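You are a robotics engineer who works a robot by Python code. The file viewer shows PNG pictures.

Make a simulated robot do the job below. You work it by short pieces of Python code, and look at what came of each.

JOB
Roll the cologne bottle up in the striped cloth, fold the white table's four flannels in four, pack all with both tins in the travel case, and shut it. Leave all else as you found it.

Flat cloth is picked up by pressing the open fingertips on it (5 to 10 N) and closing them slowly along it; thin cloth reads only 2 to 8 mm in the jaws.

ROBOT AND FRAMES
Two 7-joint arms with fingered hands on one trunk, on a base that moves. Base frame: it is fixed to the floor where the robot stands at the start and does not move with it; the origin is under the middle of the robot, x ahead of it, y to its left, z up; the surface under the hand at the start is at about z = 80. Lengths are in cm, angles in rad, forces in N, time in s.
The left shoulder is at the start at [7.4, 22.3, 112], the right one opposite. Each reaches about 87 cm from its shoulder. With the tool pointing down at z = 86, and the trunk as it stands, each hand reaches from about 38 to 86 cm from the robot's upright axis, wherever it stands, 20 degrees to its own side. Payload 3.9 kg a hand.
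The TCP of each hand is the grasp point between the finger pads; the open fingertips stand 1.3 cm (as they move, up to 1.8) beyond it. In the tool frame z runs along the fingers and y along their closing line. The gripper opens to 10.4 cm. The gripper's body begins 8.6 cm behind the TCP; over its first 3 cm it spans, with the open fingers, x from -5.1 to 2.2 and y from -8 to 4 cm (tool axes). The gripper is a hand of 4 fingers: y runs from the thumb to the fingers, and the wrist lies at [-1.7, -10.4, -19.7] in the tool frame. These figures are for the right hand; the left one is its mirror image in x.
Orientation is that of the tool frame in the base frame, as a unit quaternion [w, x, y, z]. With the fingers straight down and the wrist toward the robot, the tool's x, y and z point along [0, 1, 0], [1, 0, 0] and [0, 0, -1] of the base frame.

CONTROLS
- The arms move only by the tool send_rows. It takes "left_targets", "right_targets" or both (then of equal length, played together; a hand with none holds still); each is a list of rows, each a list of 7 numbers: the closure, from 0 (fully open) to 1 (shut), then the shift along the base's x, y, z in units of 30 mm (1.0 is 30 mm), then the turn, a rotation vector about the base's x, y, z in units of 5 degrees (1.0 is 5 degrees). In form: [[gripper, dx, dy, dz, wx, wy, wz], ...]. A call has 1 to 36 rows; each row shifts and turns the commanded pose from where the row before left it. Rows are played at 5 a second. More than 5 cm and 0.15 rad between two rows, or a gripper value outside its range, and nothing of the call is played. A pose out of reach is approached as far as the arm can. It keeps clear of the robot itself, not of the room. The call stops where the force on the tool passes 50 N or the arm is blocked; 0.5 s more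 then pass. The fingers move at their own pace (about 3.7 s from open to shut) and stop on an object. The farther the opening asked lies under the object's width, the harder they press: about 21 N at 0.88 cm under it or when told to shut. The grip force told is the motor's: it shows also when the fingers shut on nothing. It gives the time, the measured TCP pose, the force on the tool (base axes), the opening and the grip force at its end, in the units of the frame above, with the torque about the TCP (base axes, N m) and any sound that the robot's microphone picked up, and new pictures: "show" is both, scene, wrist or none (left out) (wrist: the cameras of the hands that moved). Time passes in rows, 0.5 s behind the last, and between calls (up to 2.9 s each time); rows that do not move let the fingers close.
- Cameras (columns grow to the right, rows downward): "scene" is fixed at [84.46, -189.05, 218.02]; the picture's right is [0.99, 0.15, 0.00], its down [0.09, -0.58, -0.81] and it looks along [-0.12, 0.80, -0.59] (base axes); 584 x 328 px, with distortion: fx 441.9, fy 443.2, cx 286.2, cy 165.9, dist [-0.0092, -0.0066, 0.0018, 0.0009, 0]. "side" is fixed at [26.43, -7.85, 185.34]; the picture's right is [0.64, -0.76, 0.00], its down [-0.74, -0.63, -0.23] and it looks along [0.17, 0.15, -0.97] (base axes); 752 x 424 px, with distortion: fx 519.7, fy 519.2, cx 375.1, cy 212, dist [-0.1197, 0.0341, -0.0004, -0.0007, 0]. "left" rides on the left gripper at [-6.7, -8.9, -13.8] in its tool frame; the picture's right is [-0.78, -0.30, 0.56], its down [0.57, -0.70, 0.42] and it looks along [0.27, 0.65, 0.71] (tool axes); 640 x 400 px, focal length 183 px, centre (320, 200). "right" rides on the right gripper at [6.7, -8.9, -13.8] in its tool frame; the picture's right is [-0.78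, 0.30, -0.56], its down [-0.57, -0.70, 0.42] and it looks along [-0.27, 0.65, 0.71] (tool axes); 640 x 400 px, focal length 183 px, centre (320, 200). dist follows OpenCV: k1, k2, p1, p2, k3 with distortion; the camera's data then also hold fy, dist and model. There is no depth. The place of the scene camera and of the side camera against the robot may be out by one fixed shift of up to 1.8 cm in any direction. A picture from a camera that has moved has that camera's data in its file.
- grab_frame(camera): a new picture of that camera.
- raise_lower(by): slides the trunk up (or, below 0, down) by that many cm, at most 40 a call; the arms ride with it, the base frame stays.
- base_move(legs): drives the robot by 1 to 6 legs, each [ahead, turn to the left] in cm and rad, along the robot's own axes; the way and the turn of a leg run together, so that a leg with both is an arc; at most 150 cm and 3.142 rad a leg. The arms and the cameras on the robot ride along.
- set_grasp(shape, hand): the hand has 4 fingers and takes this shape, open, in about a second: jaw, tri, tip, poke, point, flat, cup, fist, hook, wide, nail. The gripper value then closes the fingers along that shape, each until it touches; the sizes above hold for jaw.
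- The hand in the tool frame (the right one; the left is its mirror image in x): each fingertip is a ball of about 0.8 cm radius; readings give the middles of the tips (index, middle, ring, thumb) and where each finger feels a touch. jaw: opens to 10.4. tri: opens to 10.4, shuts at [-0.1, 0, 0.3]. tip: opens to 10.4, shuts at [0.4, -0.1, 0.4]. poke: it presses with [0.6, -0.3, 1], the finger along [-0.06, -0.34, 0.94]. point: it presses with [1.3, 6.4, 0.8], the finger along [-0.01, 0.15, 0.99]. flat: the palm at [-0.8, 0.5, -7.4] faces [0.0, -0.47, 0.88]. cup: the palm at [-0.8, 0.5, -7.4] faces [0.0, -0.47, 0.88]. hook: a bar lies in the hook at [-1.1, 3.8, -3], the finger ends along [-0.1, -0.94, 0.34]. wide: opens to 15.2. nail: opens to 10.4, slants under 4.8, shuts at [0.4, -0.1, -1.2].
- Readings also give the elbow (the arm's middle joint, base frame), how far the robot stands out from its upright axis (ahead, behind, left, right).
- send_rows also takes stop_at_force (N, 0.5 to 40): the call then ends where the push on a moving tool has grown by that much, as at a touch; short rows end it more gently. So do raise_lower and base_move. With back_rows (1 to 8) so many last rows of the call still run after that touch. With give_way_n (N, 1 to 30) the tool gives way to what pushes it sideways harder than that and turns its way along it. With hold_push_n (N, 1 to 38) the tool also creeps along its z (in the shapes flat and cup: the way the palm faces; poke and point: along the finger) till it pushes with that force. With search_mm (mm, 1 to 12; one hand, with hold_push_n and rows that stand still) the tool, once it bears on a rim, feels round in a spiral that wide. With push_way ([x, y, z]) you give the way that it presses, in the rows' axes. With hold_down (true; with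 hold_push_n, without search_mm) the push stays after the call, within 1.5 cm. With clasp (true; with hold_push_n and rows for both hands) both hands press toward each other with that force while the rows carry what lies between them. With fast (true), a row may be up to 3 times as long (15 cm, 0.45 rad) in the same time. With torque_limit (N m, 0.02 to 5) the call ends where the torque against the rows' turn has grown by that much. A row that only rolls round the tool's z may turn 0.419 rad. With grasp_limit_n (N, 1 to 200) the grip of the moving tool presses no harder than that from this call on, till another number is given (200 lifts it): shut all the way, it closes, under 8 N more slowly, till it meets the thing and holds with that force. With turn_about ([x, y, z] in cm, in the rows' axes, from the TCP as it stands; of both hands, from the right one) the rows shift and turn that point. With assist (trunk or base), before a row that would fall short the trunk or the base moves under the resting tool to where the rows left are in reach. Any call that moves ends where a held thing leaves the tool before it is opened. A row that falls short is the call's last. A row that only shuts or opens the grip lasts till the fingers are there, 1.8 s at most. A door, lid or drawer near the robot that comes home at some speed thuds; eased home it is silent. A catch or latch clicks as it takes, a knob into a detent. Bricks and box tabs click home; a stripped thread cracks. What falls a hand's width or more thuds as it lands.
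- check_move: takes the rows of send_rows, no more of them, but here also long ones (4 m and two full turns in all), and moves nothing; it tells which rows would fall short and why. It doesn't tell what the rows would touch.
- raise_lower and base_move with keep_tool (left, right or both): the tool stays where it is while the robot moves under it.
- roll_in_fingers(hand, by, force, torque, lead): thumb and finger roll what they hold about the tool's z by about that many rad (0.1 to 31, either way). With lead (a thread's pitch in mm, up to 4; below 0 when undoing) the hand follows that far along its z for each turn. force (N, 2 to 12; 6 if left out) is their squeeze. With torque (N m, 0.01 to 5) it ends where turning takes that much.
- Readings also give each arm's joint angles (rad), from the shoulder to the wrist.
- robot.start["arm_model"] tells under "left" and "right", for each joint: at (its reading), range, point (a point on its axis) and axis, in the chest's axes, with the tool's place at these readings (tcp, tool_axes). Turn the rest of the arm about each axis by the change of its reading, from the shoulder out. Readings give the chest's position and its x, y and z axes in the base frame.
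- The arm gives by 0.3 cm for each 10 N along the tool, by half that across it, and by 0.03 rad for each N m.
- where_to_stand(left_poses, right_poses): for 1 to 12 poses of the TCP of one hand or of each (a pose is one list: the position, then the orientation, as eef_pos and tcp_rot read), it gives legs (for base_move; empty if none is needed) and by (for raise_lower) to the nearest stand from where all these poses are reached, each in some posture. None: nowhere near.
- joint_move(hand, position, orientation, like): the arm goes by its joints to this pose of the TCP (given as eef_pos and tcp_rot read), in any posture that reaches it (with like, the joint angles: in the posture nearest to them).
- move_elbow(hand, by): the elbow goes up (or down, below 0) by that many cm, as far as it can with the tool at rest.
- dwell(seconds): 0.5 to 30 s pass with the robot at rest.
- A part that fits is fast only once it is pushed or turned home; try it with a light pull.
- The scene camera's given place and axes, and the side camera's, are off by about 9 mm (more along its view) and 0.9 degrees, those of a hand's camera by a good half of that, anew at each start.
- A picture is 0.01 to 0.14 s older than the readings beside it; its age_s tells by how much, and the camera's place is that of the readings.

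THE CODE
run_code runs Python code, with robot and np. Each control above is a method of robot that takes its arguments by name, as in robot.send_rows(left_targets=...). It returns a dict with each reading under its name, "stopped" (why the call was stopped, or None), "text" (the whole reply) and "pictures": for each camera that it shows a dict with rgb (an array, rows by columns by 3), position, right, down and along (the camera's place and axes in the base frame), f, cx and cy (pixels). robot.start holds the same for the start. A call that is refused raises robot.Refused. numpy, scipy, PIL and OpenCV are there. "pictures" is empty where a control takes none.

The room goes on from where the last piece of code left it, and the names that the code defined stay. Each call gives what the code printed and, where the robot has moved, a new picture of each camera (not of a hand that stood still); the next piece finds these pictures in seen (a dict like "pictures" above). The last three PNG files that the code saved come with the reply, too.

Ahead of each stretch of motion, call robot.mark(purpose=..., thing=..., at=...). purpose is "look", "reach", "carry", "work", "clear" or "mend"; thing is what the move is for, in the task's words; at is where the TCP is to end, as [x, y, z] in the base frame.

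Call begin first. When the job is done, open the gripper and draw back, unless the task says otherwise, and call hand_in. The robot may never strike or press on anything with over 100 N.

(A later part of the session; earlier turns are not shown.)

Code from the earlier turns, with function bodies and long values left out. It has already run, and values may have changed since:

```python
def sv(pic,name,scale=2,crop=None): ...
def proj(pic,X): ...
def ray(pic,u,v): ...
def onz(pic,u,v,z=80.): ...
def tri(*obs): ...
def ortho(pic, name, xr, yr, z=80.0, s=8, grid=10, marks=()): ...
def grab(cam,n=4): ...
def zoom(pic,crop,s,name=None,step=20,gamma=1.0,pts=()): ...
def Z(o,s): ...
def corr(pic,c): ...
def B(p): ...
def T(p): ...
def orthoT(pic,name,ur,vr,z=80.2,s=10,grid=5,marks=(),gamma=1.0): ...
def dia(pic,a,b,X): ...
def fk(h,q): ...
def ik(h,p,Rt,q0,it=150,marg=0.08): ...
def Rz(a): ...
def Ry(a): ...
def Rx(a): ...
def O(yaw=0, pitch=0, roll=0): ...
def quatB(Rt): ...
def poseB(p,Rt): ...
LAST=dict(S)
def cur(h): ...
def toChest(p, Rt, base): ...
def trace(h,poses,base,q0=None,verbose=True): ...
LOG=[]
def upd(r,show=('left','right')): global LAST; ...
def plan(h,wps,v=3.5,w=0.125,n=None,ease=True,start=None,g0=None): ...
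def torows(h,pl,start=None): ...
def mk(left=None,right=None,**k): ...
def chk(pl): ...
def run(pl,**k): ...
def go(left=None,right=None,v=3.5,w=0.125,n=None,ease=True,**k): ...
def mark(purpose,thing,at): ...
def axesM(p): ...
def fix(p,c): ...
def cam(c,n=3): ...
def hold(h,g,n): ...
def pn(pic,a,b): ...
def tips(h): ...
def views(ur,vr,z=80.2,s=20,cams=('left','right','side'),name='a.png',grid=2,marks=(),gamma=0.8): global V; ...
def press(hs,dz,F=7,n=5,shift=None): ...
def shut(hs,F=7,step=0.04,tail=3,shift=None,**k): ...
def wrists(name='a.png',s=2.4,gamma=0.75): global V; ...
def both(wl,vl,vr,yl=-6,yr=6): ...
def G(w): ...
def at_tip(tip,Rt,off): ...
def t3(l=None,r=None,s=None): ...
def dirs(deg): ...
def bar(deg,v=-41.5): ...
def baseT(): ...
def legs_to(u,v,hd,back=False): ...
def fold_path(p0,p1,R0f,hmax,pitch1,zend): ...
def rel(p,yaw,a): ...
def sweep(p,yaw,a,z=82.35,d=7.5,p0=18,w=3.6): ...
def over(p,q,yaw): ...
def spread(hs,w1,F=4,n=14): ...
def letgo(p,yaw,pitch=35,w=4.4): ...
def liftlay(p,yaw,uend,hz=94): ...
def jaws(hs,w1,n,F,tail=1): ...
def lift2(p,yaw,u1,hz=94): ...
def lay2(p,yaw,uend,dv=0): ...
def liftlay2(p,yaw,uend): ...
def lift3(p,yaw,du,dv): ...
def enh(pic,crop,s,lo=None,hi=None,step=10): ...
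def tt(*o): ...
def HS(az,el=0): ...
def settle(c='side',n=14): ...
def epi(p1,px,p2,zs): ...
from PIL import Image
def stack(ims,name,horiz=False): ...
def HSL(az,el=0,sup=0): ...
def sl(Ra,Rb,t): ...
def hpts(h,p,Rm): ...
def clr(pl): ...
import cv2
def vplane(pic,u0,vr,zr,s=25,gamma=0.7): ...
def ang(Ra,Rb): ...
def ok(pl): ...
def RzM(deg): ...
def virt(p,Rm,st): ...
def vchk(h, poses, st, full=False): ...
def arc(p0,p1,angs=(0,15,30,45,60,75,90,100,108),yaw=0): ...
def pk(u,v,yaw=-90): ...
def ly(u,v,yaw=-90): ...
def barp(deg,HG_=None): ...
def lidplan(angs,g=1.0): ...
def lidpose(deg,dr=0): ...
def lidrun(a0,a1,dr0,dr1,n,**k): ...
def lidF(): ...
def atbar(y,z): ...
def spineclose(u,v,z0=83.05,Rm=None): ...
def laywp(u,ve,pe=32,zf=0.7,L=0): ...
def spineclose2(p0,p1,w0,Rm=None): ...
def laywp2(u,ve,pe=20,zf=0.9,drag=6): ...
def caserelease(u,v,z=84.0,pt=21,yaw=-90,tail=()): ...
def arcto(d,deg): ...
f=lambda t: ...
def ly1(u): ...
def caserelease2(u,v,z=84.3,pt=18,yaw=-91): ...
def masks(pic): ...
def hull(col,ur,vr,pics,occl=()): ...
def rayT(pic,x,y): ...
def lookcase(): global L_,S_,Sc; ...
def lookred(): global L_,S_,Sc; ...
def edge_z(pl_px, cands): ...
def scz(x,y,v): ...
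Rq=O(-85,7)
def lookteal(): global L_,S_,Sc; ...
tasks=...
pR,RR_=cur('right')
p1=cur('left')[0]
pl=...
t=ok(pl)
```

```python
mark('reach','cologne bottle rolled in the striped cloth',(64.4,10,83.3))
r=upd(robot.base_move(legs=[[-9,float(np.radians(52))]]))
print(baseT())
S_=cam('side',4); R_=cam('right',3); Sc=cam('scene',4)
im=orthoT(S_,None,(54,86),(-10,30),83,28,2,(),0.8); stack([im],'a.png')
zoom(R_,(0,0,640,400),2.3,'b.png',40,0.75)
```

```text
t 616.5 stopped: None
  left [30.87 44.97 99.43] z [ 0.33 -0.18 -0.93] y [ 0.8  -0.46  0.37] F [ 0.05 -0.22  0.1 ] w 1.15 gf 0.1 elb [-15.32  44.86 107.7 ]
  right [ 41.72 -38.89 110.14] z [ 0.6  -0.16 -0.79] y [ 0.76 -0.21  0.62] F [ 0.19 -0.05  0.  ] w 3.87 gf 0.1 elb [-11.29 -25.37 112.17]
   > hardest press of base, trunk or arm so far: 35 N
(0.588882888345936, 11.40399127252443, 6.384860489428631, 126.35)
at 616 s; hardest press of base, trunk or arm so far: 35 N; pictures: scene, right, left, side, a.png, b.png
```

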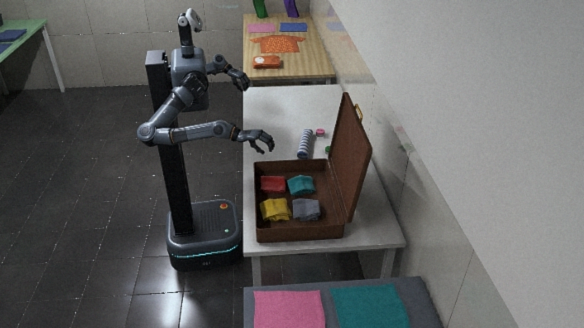

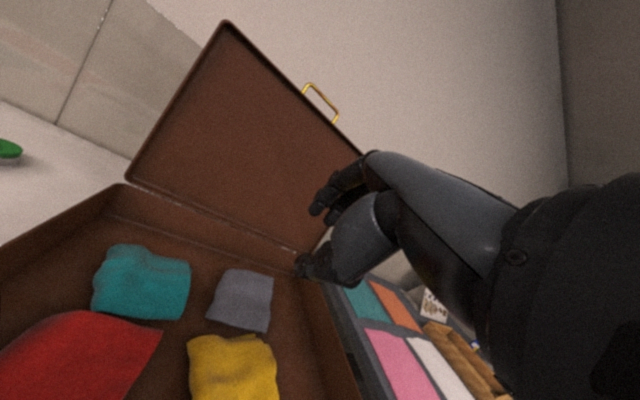

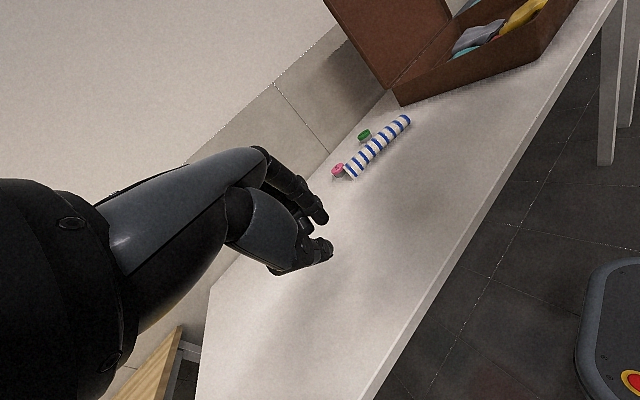

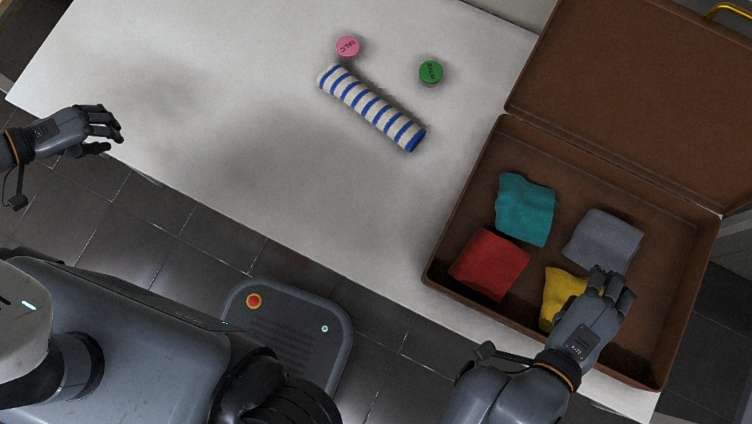

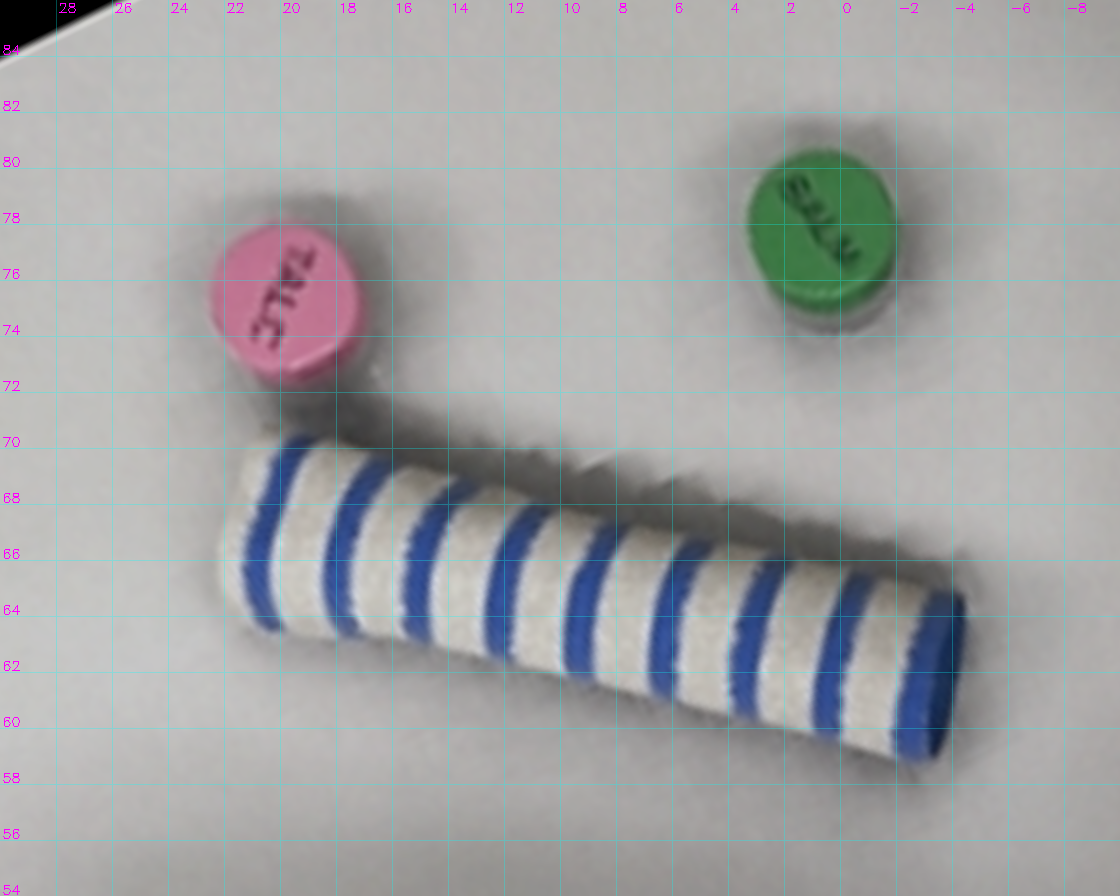

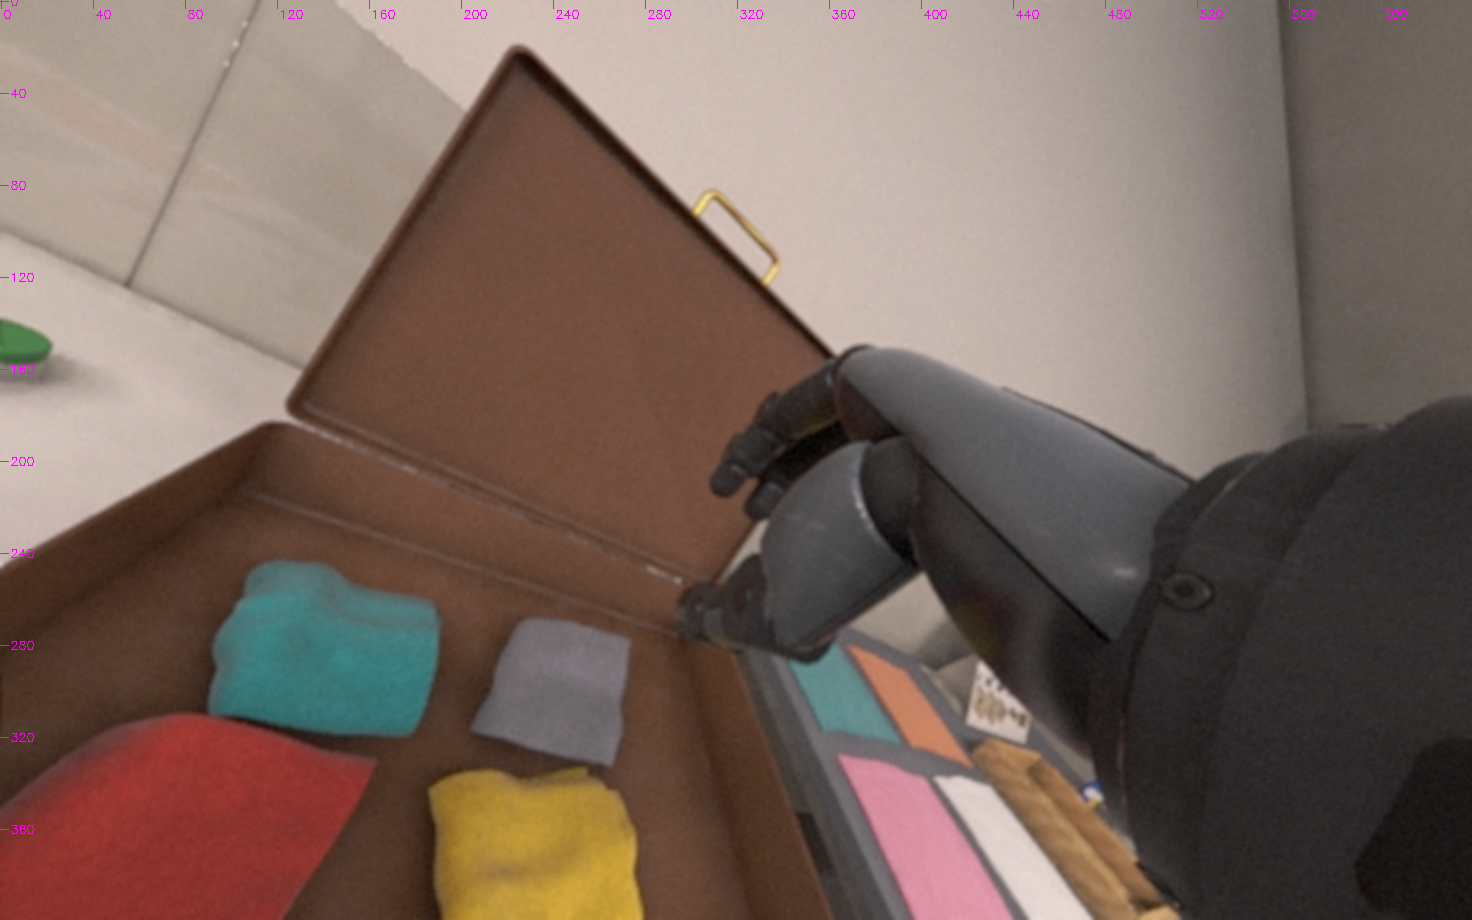

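```python
Rg=O(-11.5,13)
pl=mk(right=[((53,-18,104),O(-13,25),G(6.5)),((63,7.5,96),O(-11.5,15),G(8.2)),((64.7,10.8,90),Rg,G(8.4))],v=3.8)
full={'right':pl['right']+plan('right',[((65.05,10.9,82.9),Rg,G(8.4))],start=(pl['right'][-1][0],Rg),g0=G(8.4))}
t=ok(full); print(len(pl['right']),t)
if 'every row' in t:
    mark('reach','cologne bottle rolled in the striped cloth',(65.05,10.9,82.9))
    r=run(pl); print(tips('right'))
    R_=cam('right',3); S_=cam('side',3); Sc=cam('scene',3)
    zoom(R_,(120,100,440,400),3.6,'a.png',20,0.75)
    im=orthoT(R_,None,(54,86),(-10,30),83,24,2,(),0.8); stack([im],'b.png')
    print(LAST['right_joint angles'])
```

```text
19 every row is in reach
t 620.6 stopped: None
  right [64.74 10.86 89.92] z [ 0.22 -0.05 -0.97] y [ 0.95 -0.2   0.22] F [-0.34 -0.13  0.3 ] w 8.42 gf 0.0 elb [ 26.18 -12.3  102.01]
   > right joints allow a turn about the tool's z of: [1.92, -3.142]
   > hardest press of base, trunk or arm so far: 35 N
[[69.72 10.86 90.69]
 [69.28  8.79 90.65]
 [68.7   6.52 90.87]
 [59.86 11.87 88.43]]
[0.466, 0.257, -0.761, 1.518, -0.304, -1.326, 1.234]
at 621 s; hardest press of base, trunk or arm so far: 35 N; pictures: scene, right, side, a.png, b.png
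```

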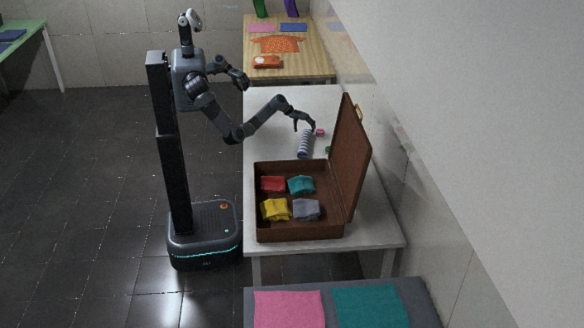

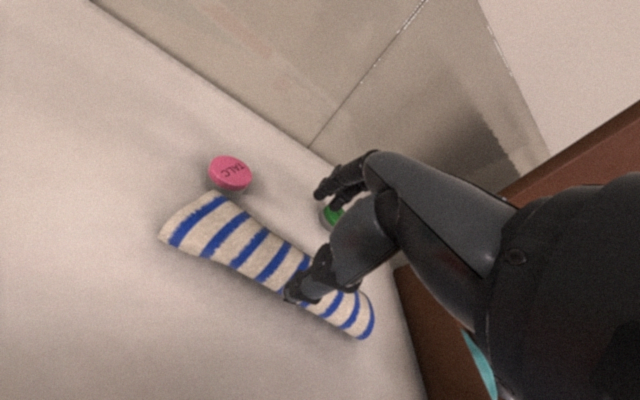

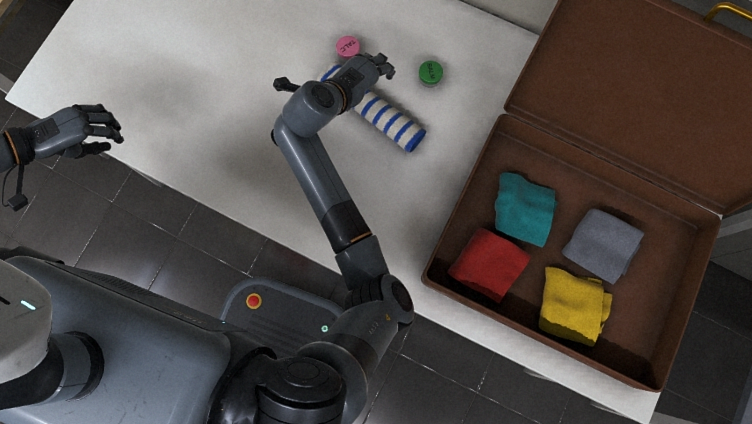

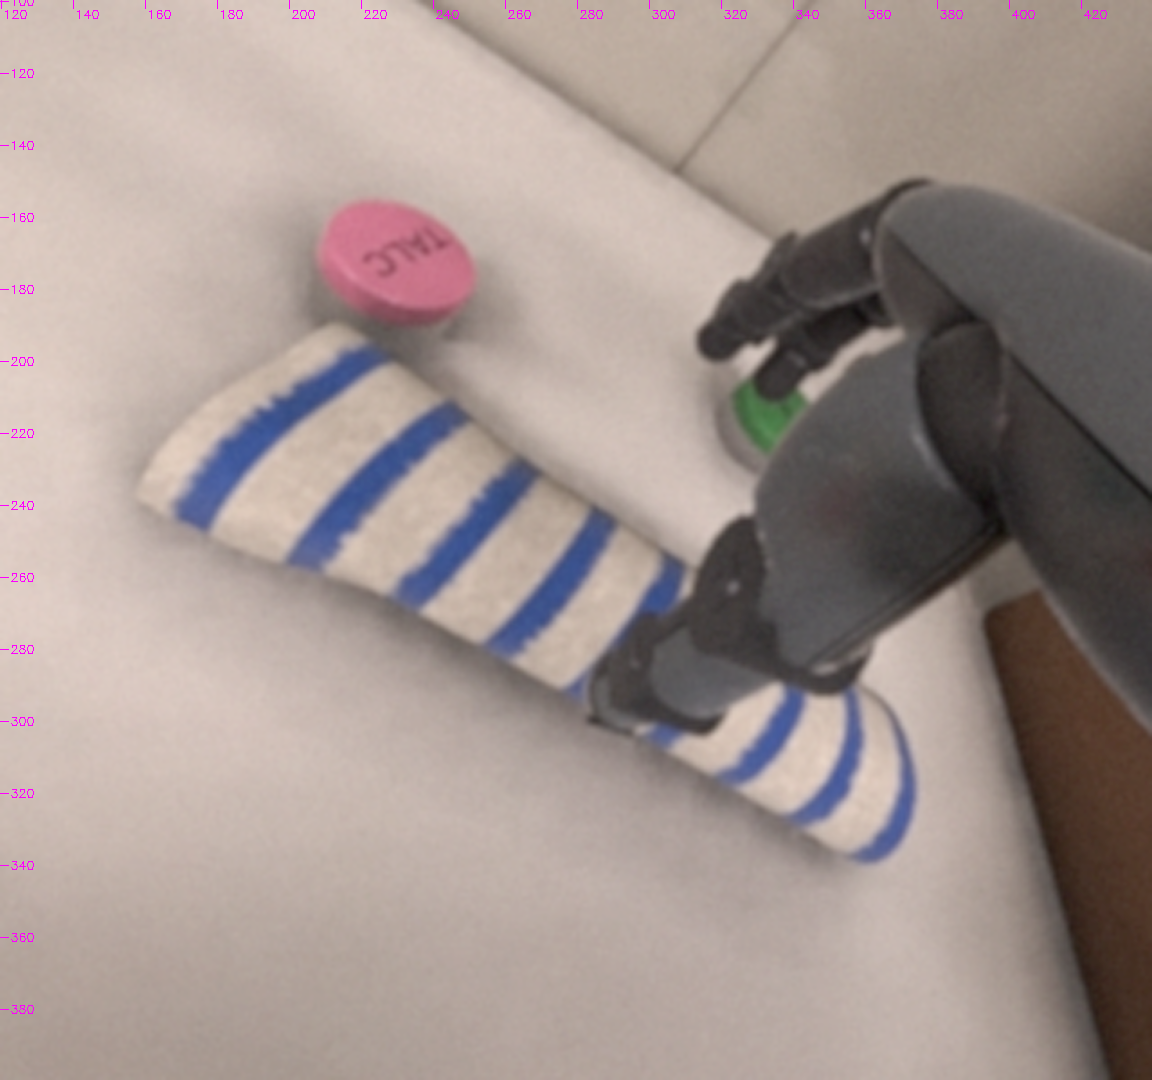

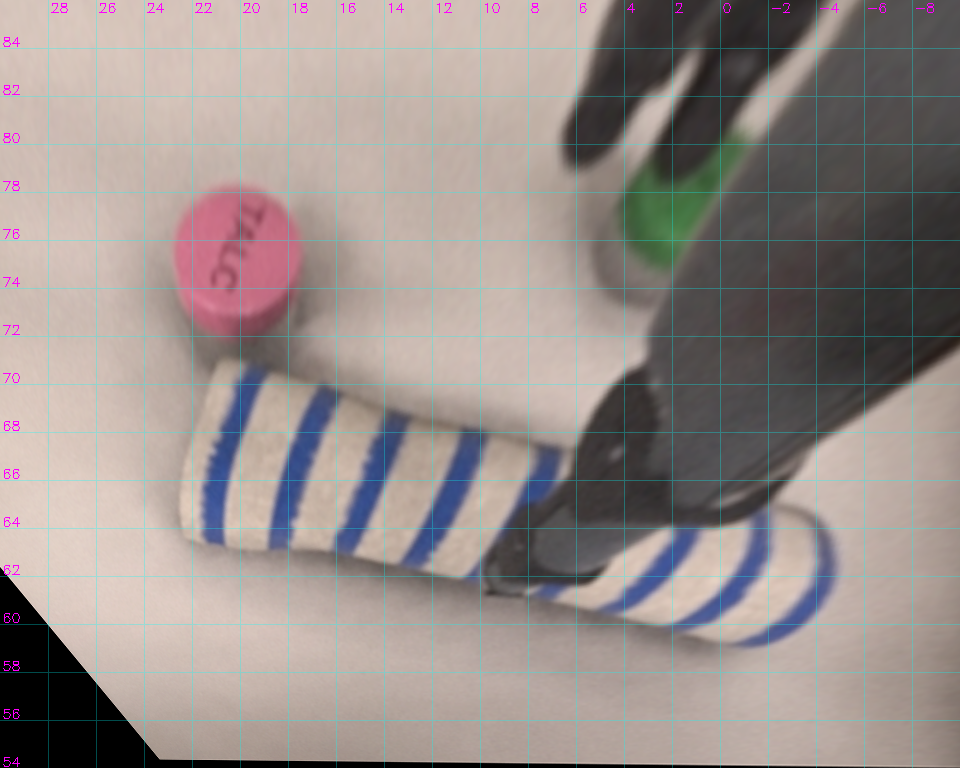

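```python
pg=np.array((65.1,10.9,82.8))
pl=mk(right=[((65.1,10.9,86),Rg,G(8.4)),(pg,Rg,G(8.2))],v=2.0)
pl['right']+=[(pg,Rg,G(w)) for w in (7.6,7.0,6.4,5.8,5.2,4.6,4.0,3.6,3.6,3.6)]
t=ok(pl); print(t)
if 'every row' in t:
    r=run(pl,grasp_limit_n=18); print(tips('right'),r.get('right_touch'))
    R_=cam('right',3); S_=cam('side',3); Sc=cam('scene',3)
    zoom(R_,(120,100,440,400),3.6,'a.png',20,0.75)
```

```text
every row is in reach
t 625.6 stopped: None
  right [65.09 10.91 82.98] z [ 0.22 -0.05 -0.97] y [ 0.95 -0.19  0.23] F [ 1.05 -0.35  2.4 ] w 4.06 gf 11.8 elb [ 25.35 -11.47 101.4 ]
   > left_mean force: [0.09, 0.04, -0.07]
   > right_mean force: [0.06, -0.17, 0.67]
   > right joints allow a turn about the tool's z of: [1.396, -2.618]
   > hardest press of base, trunk or arm so far: 35 N
[[68.06 11.25 83.21]
 [67.76  9.21 83.25]
 [67.11  7.26 83.64]
 [62.29 11.49 81.95]] None
at 626 s; hardest press of base, trunk or arm so far: 35 N; pictures: scene, right, side, a.png
```

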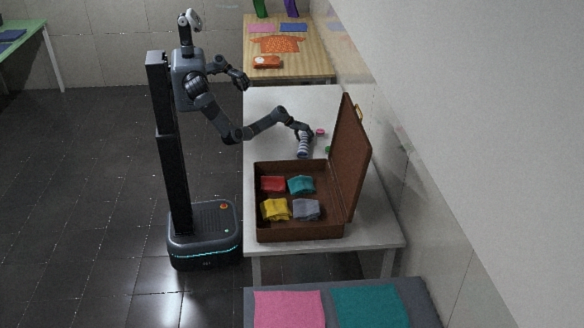

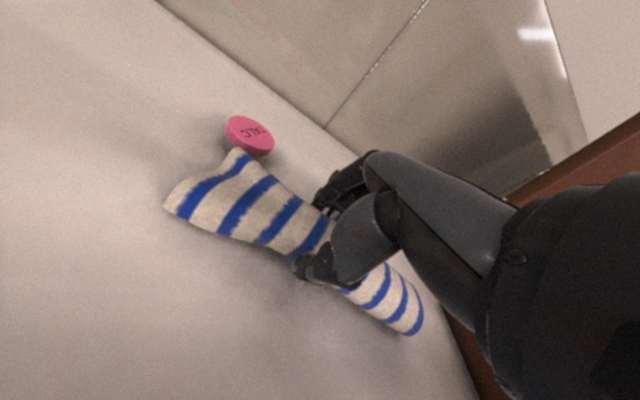

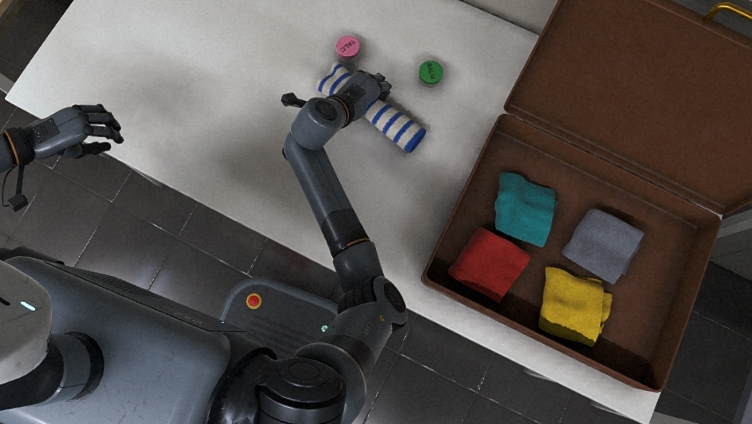

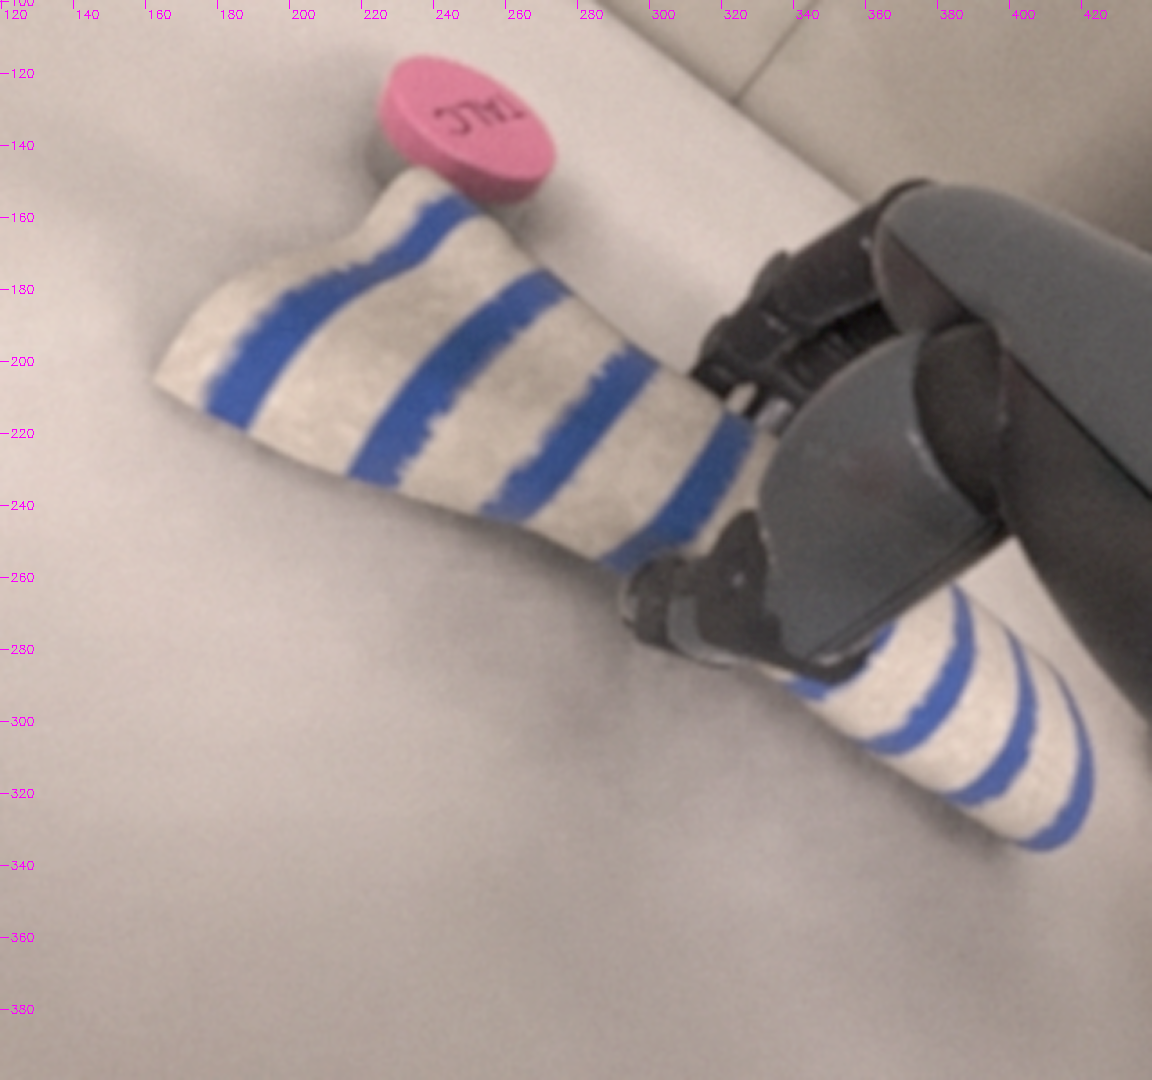

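```python
gR=G(3.1)
pl={'right':[(pg,Rg,gR)]*2+[(pg+[-0.03*dz,0,dz],Rg,gR) for dz in (0.4,1.2,2.4,4.0,5.8,7.4,8.4)]}
mark('carry','cologne bottle rolled in the striped cloth',(54,-60.2,83.5))
r=run(pl,grasp_limit_n=18); print(tips('right'),r.get('right_torque'))
R_=cam('right',3); S_=cam('side',3); Sc=cam('scene',5)
zoom(R_,(120,100,440,400),3.6,'a.png',20,0.75)
stack([zoom(Sc,(280,100,340,170),10,None,10,0.8),zoom(S_,(290,40,450,170),5,None,20,0.8)],'b.png',True)
```

```text
t 628.7 stopped: stopped in row 9 (right hand): the held thing left the tool; the commanded pose is now the measured one
  right [64.82 10.86 91.08] z [ 0.22 -0.04 -0.97] y [ 0.96 -0.19  0.22] F [-0.41 -0.    0.  ] w 2.94 gf 0.0 elb [ 26.25 -12.33 101.91]
   > right joints allow a turn about the tool's z of: [1.92, -3.142]
   > hardest press of base, trunk or arm so far: 35 N
   > stopped in row 9 (right hand): the held thing left the tool; the commanded pose is now the measured one
[[67.33 11.35 91.16]
 [66.94  9.33 91.2 ]
 [66.39  7.29 91.52]
 [62.83 11.36 90.41]] [-0.05, -0.06, -0.01]
at 629 s; hardest press of base, trunk or arm so far: 35 N; pictures: scene, right, side, a.png, b.png
```

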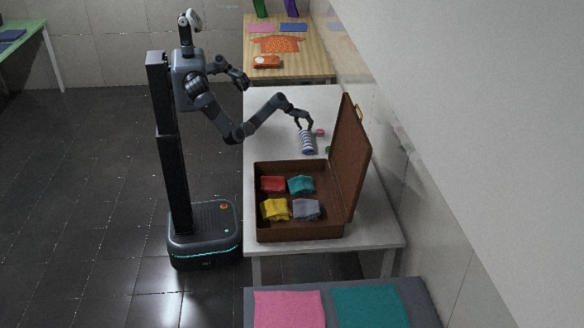

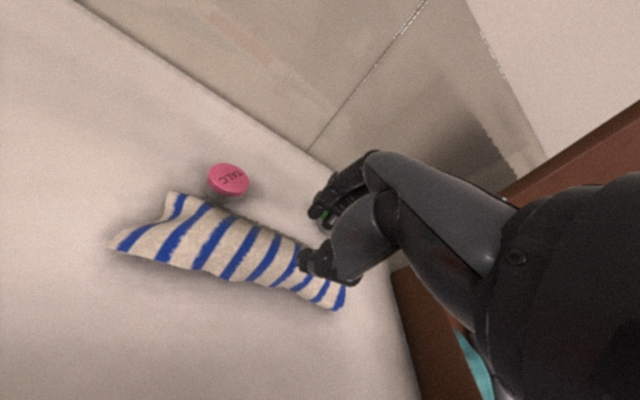

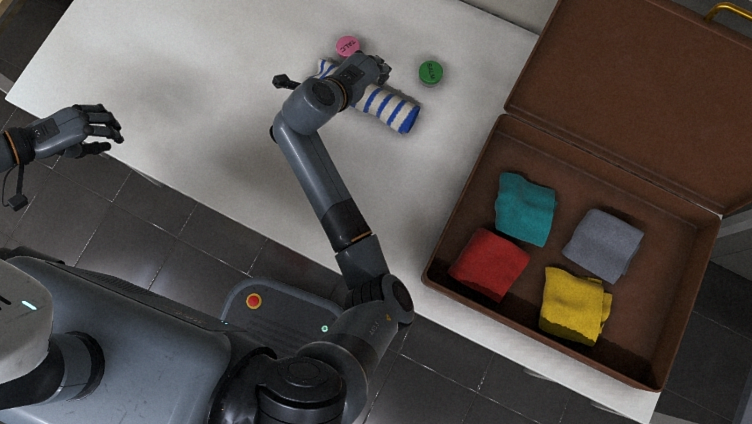

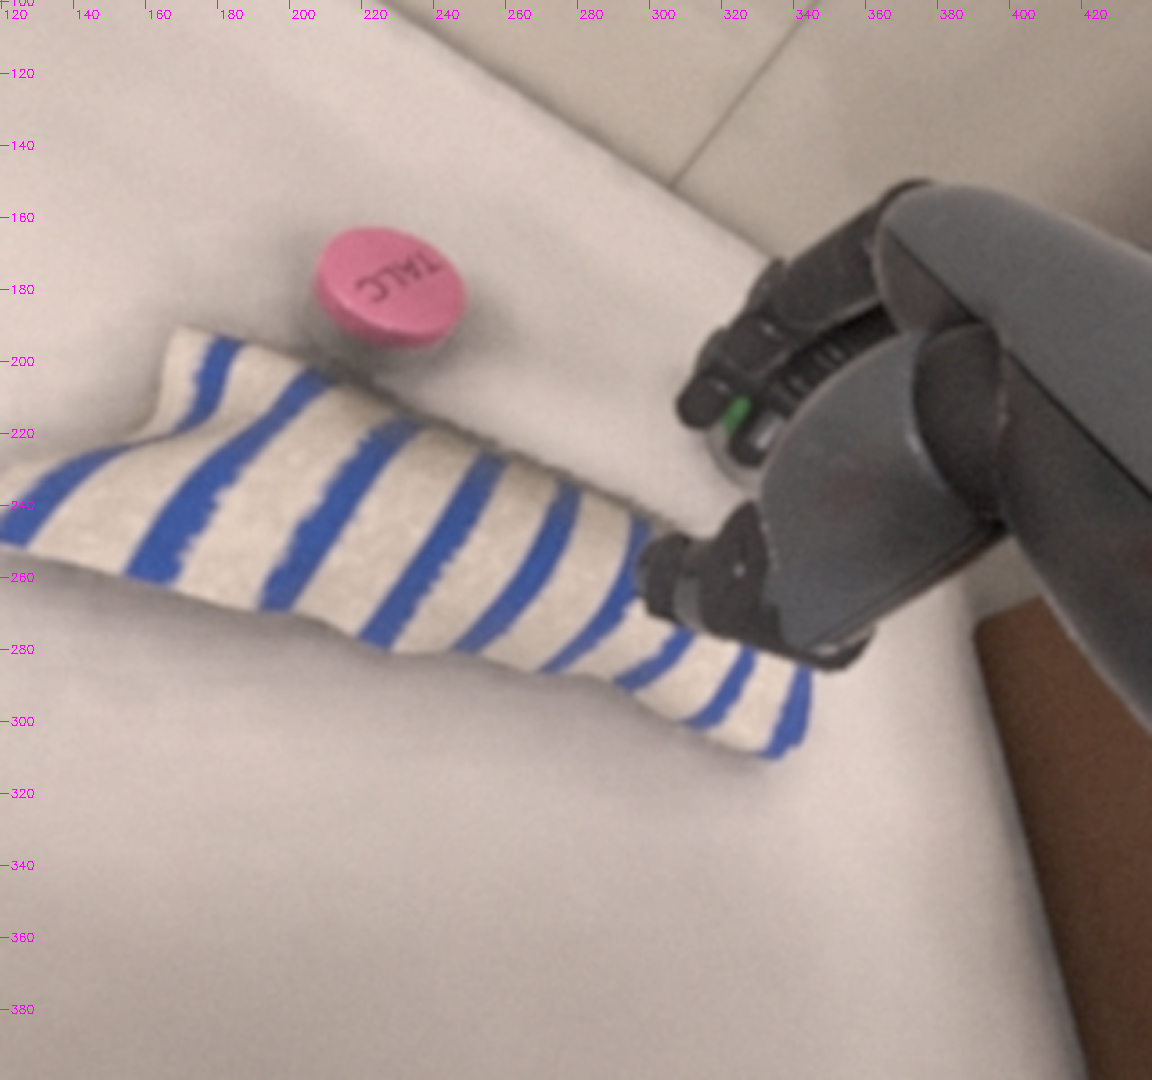

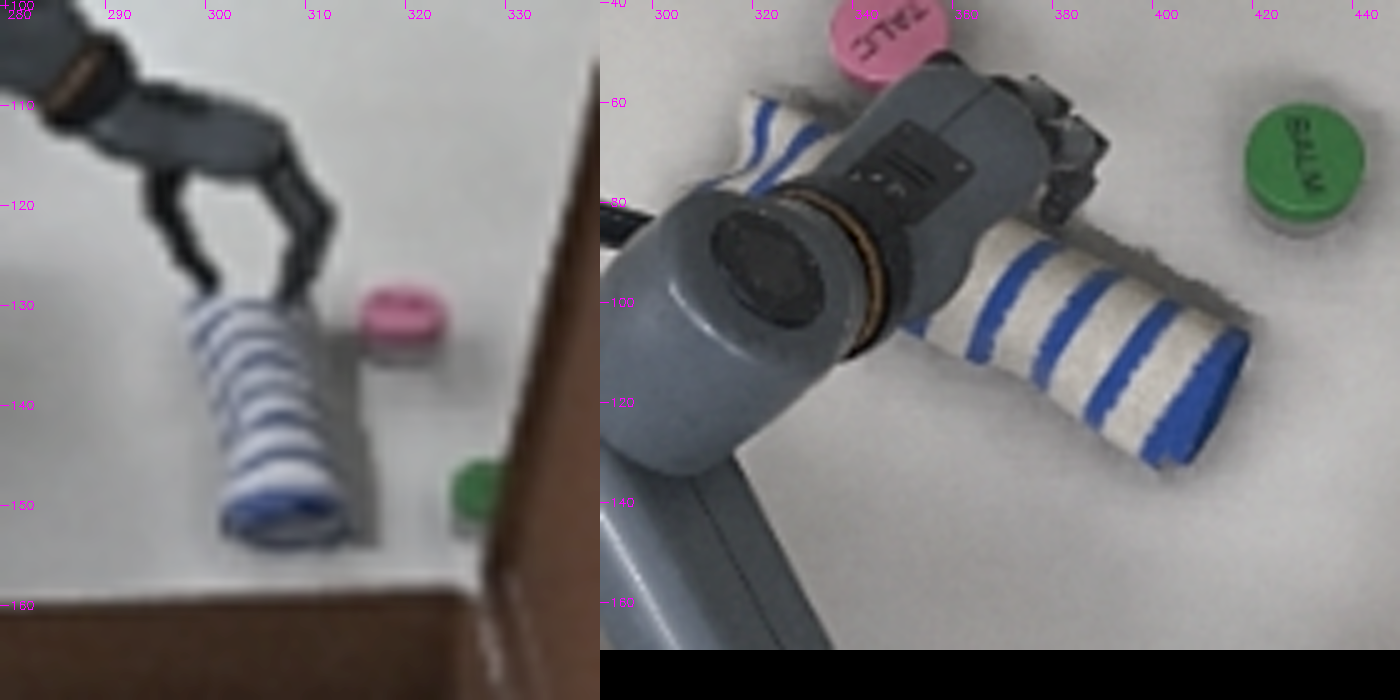

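```python
print(LOG[-1])
L_=cam('left',6); R_=cam('right',6); S_=cam('side',6); Sc=cam('scene',10)
im1=orthoT(R_,None,(54,82),(-8,32),82.5,24,2,(),0.8); im2=orthoT(S_,None,(54,82),(-8,32),82.5,24,2,(),0.8)
stack([im1,im2],'a.png')
stack([zoom(L_,(325,100,425,195),9,None,10,0.8),zoom(Sc,(290,122,326,162),21,None,5,0.8)],'b.png',True)
zoom(R_,(90,160,370,330),5,'c.png',20,0.8)
```

```text
time_s: 628.7
left_eef_pos: [19.61, 50.91, 99.43]
left_tcp_rot: [0.152, 0.786, 0.588, 0.115]
left_contact_force: [-0.1, 0.1, -0.1]
left_torque: [-0.02, -0.03, -0.02]
left_grip_width: 1.15
left_grasp_force: 0.1
left_shape: jaw
left_fingertips: [[-0.8, 1.44, 0.38], [1.07, 1.5, 0.4], [3.14, 1.45, 0.04], [0.06, -1.66, 0.33]]
left_joint angles: [-0.763, 0.482, 0.517, 2.251, -1.522, 1.058, 2.07]
left_elbow: [-25.3, 40.19, 107.71]
right_eef_pos: [60.54, 25.59, 91.08]
right_tcp_rot: [0.077, 0.69, 0.715, 0.083]
right_contact_force: [-0.4, -0.1, 0.0]
right_torque: [-0.05, -0.06, -0.01]
right_grip_width: 2.94
right_grasp_force: 0.0
right_shape: jaw
right_fingertips: [[0.97, 2.32, 0.46], [-1.09, 2.35, 0.41], [-3.19, 2.28, 0.06], [0.09, -2.15, 0.19]]
right_joint angles: [0.468, 0.257, -0.744, 1.546, -0.297, -1.339, 1.21]
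right_elbow: [28.39, -5.91, 101.91]
right joints allow a turn about the tool's z of: [1.92, -3.142]
trunk travel left (down, up): [-71.6, 22.4]
robot x, y, heading: [-2.17, 11.07, 0.35]
stands out: [69.0, 24.0, 51.0, 34.0]
chest position: [-2.09, 11.24, 126.3]
chest axes: [[0.941, 0.3384, -0.0002], [-0.3384, 0.941, -0.0001], [0.0002, 0.0002, 1.0]]
hardest press of base, trunk or arm so far: 35 N
stopped in row 9 (right hand): the held thing left the tool; the commanded pose is now the measured one
at 629 s; hardest press of base, trunk or arm so far: 35 N; pictures: a.png, b.png, c.png
```

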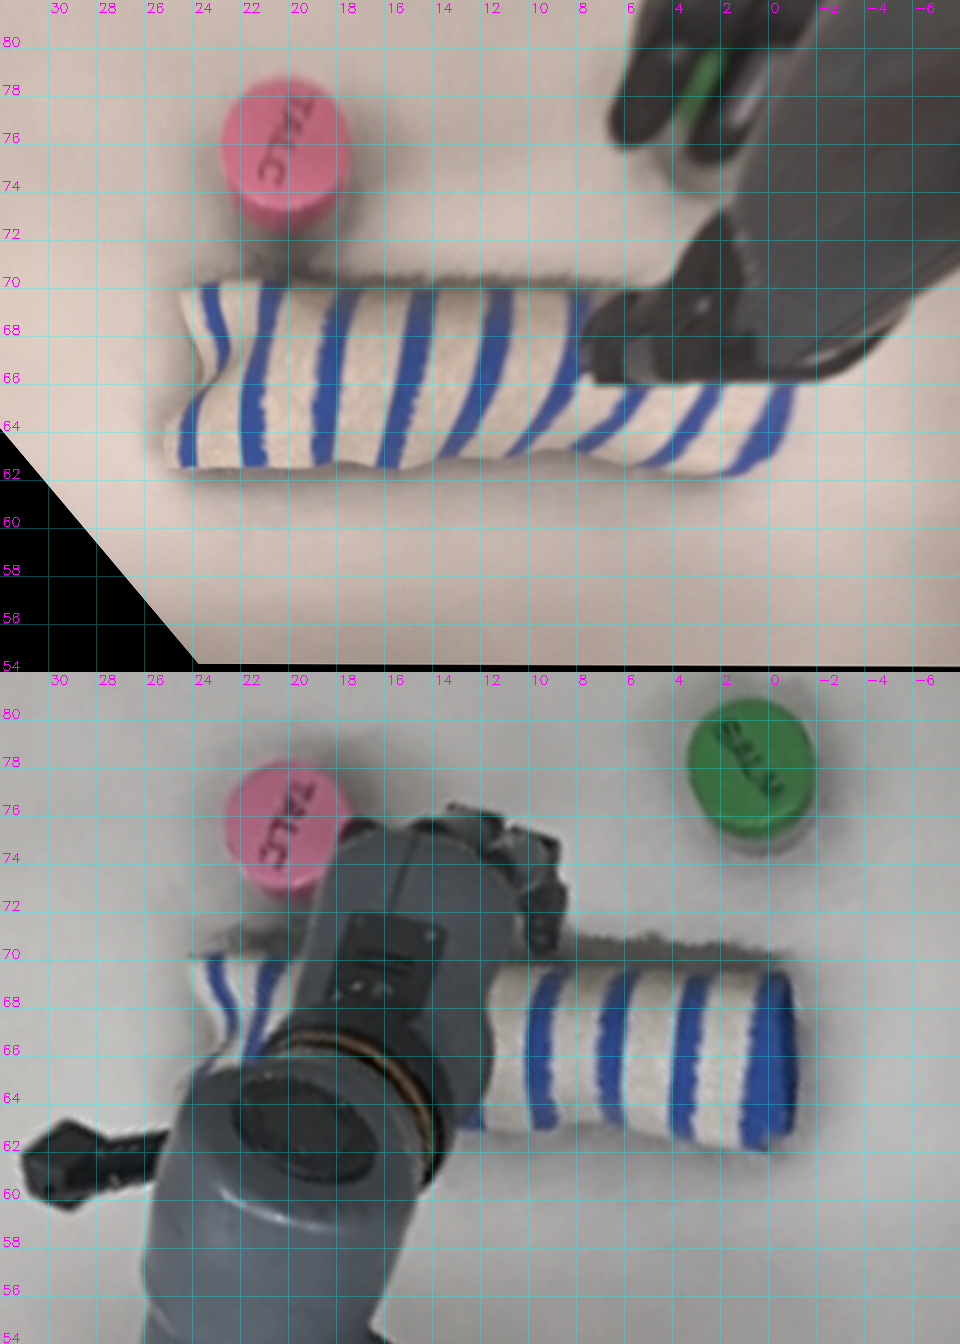

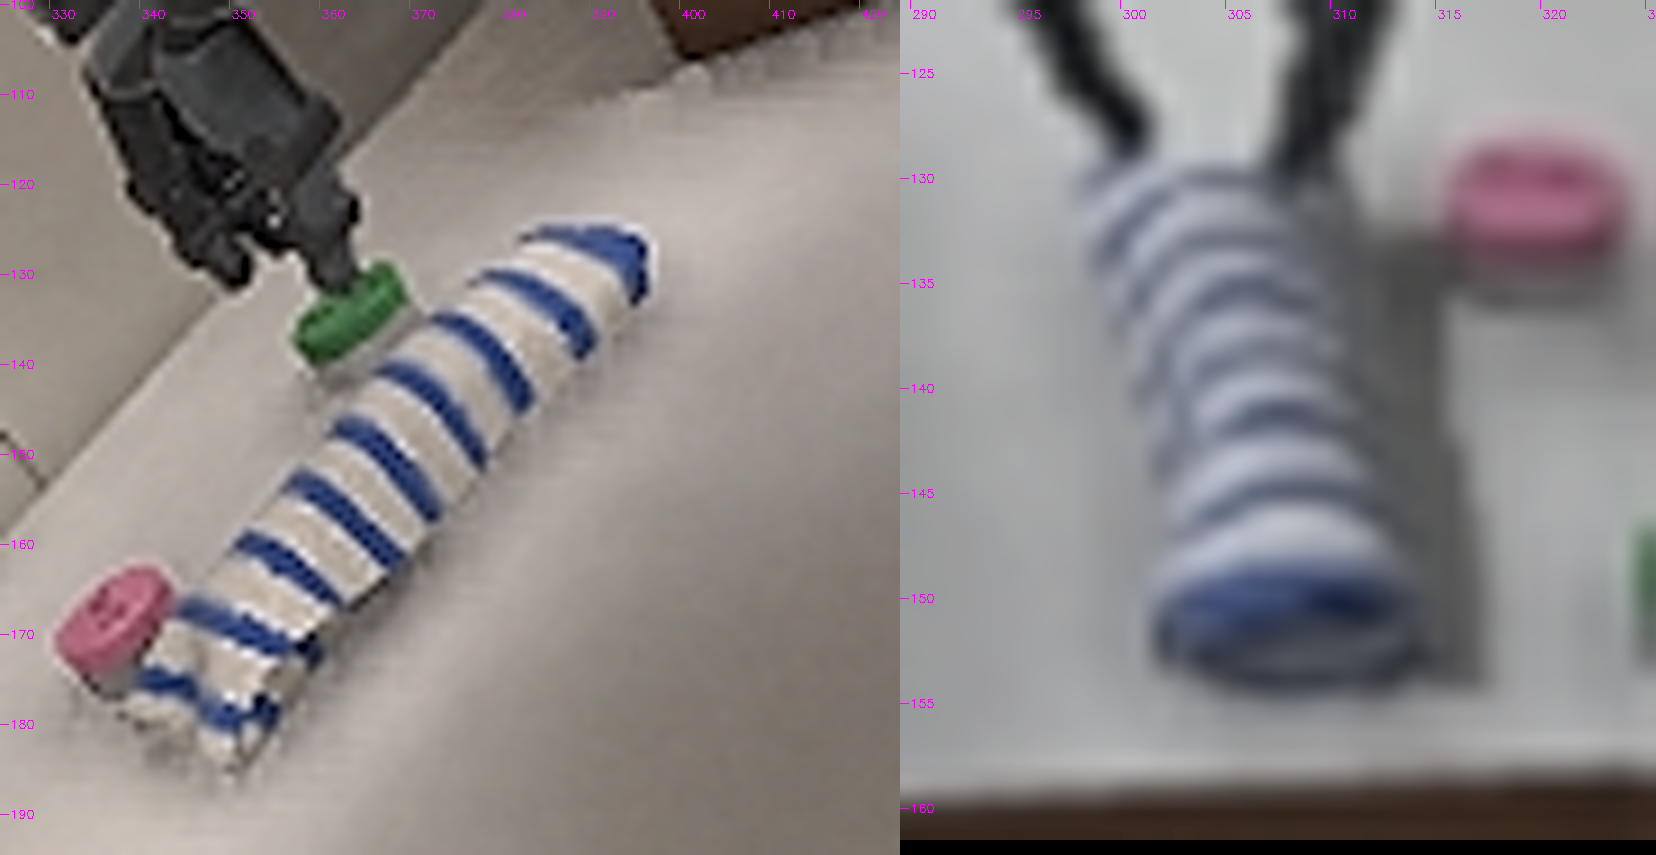

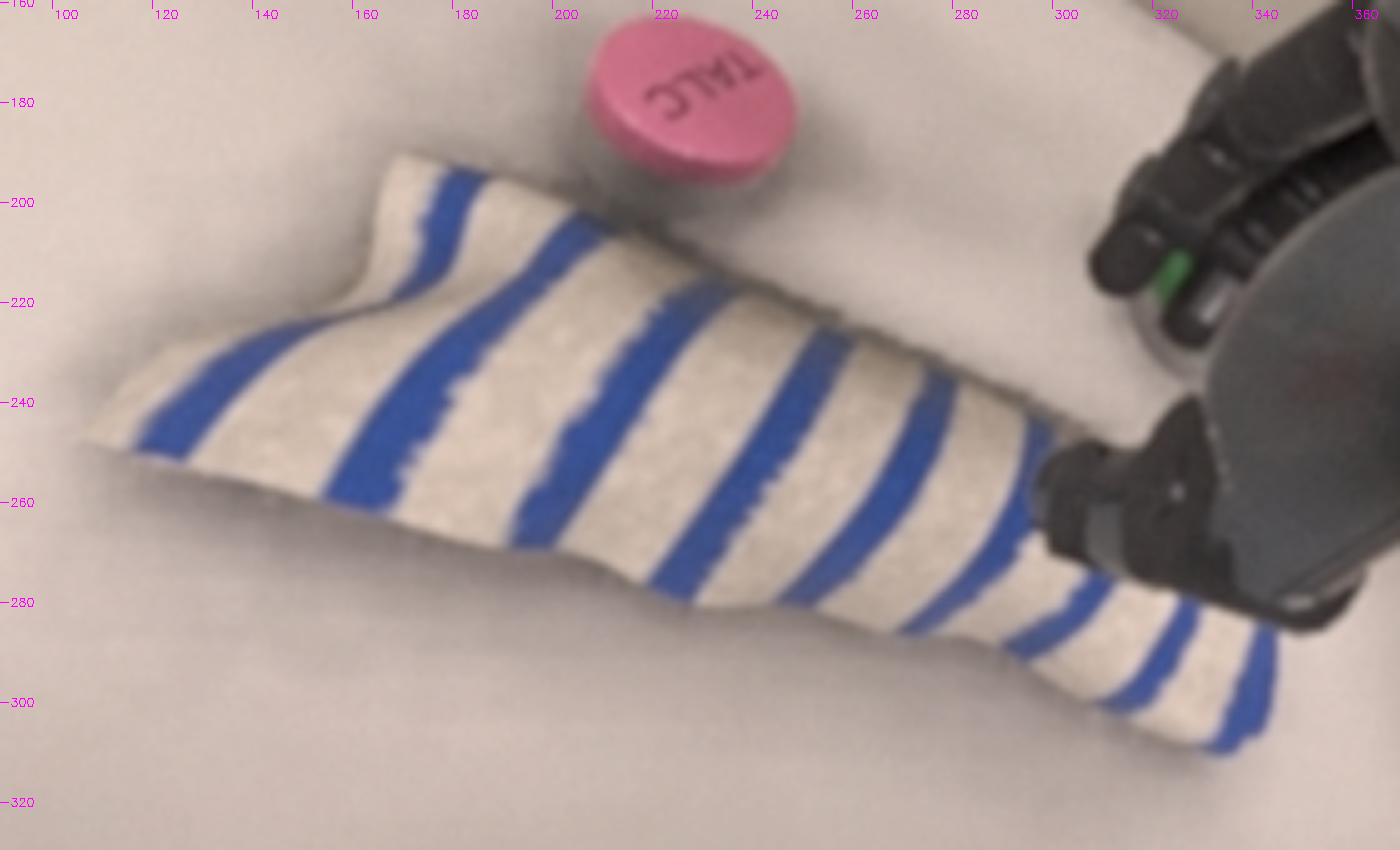

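```python
import os
print([ (f,int(os.path.getmtime(f))%100000) for f in sorted(os.listdir('.'),key=os.path.getmtime) if f.endswith('.png') or f.endswith('.npz') or f.endswith('.pkl')])
def ispic(x): return isinstance(x,dict) and 'rgb' in x
found=[]
for k,x in list(globals().items()):
    if ispic(x): found.append((k,x))
    elif isinstance(x,dict):
        for kk,y in x.items():
            if ispic(y): found.append((f'{k}[{kk}]',y))
            elif isinstance(y,dict):
                for k3,z_ in y.items():
                    if ispic(z_): found.append((f'{k}[{kk}][{k3}]',z_))
    elif isinstance(x,(list,tuple)) and len(x) and len(x)<50:
        for i,y in enumerate(x):
            if ispic(y): found.append((f'{k}[{i}]',y))
print(len(found),[k for k,_ in found])
th=[]
for k,x in found:
    im=cv2.resize(x['rgb'],(240,145)).copy(); cv2.putText(im,k[:24],(2,12),0,0.45,(255,255,0),1); th.append(im)
while len(th)%8: th.append(np.zeros_like(th[0]))
Image.fromarray(np.vstack([np.hstack(th[i:i+8]) for i in range(0,len(th),8)])).save('a.png')
```

```text
[('w.png', 30313), ('a.png', 33484), ('b.png', 33484), ('c.png', 33485)]
48 ['seen[scene]', 'seen[right]', 'seen[left]', 'seen[side]', 'S', 'G0[scene]', 'G0[side]', 'G0[left]', 'G0[right]', 'sd', 'sc', 'GC[scene]', 'GC[side]', 'GC[left]', 'GC[right]', 'G1[side]', 'G1[left]', 'G1[right]', 'Sd', 'Sc', 'V[left]', 'V[side]', 'p2', 'GREY1[left]', 'GREY1[right]', 'GREY2[left]', 'GREY2[right]', 'GREY3[left]', 'GREY3[right]', 'GREY4[left]', 'GREY4[side]', 'GL', 'GL2', 'GL3', 'GL4', 'GL5', 'GL6', 'GL7', 'V2[left]', 'V2[right]', 'V2[side]', 'V2[scene]', 'pl_', 'pr_', 'S_', 'L_', 's0', 'R_']
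at 629 s; hardest press of base, trunk or arm so far: 35 N; pictures: a.png
```

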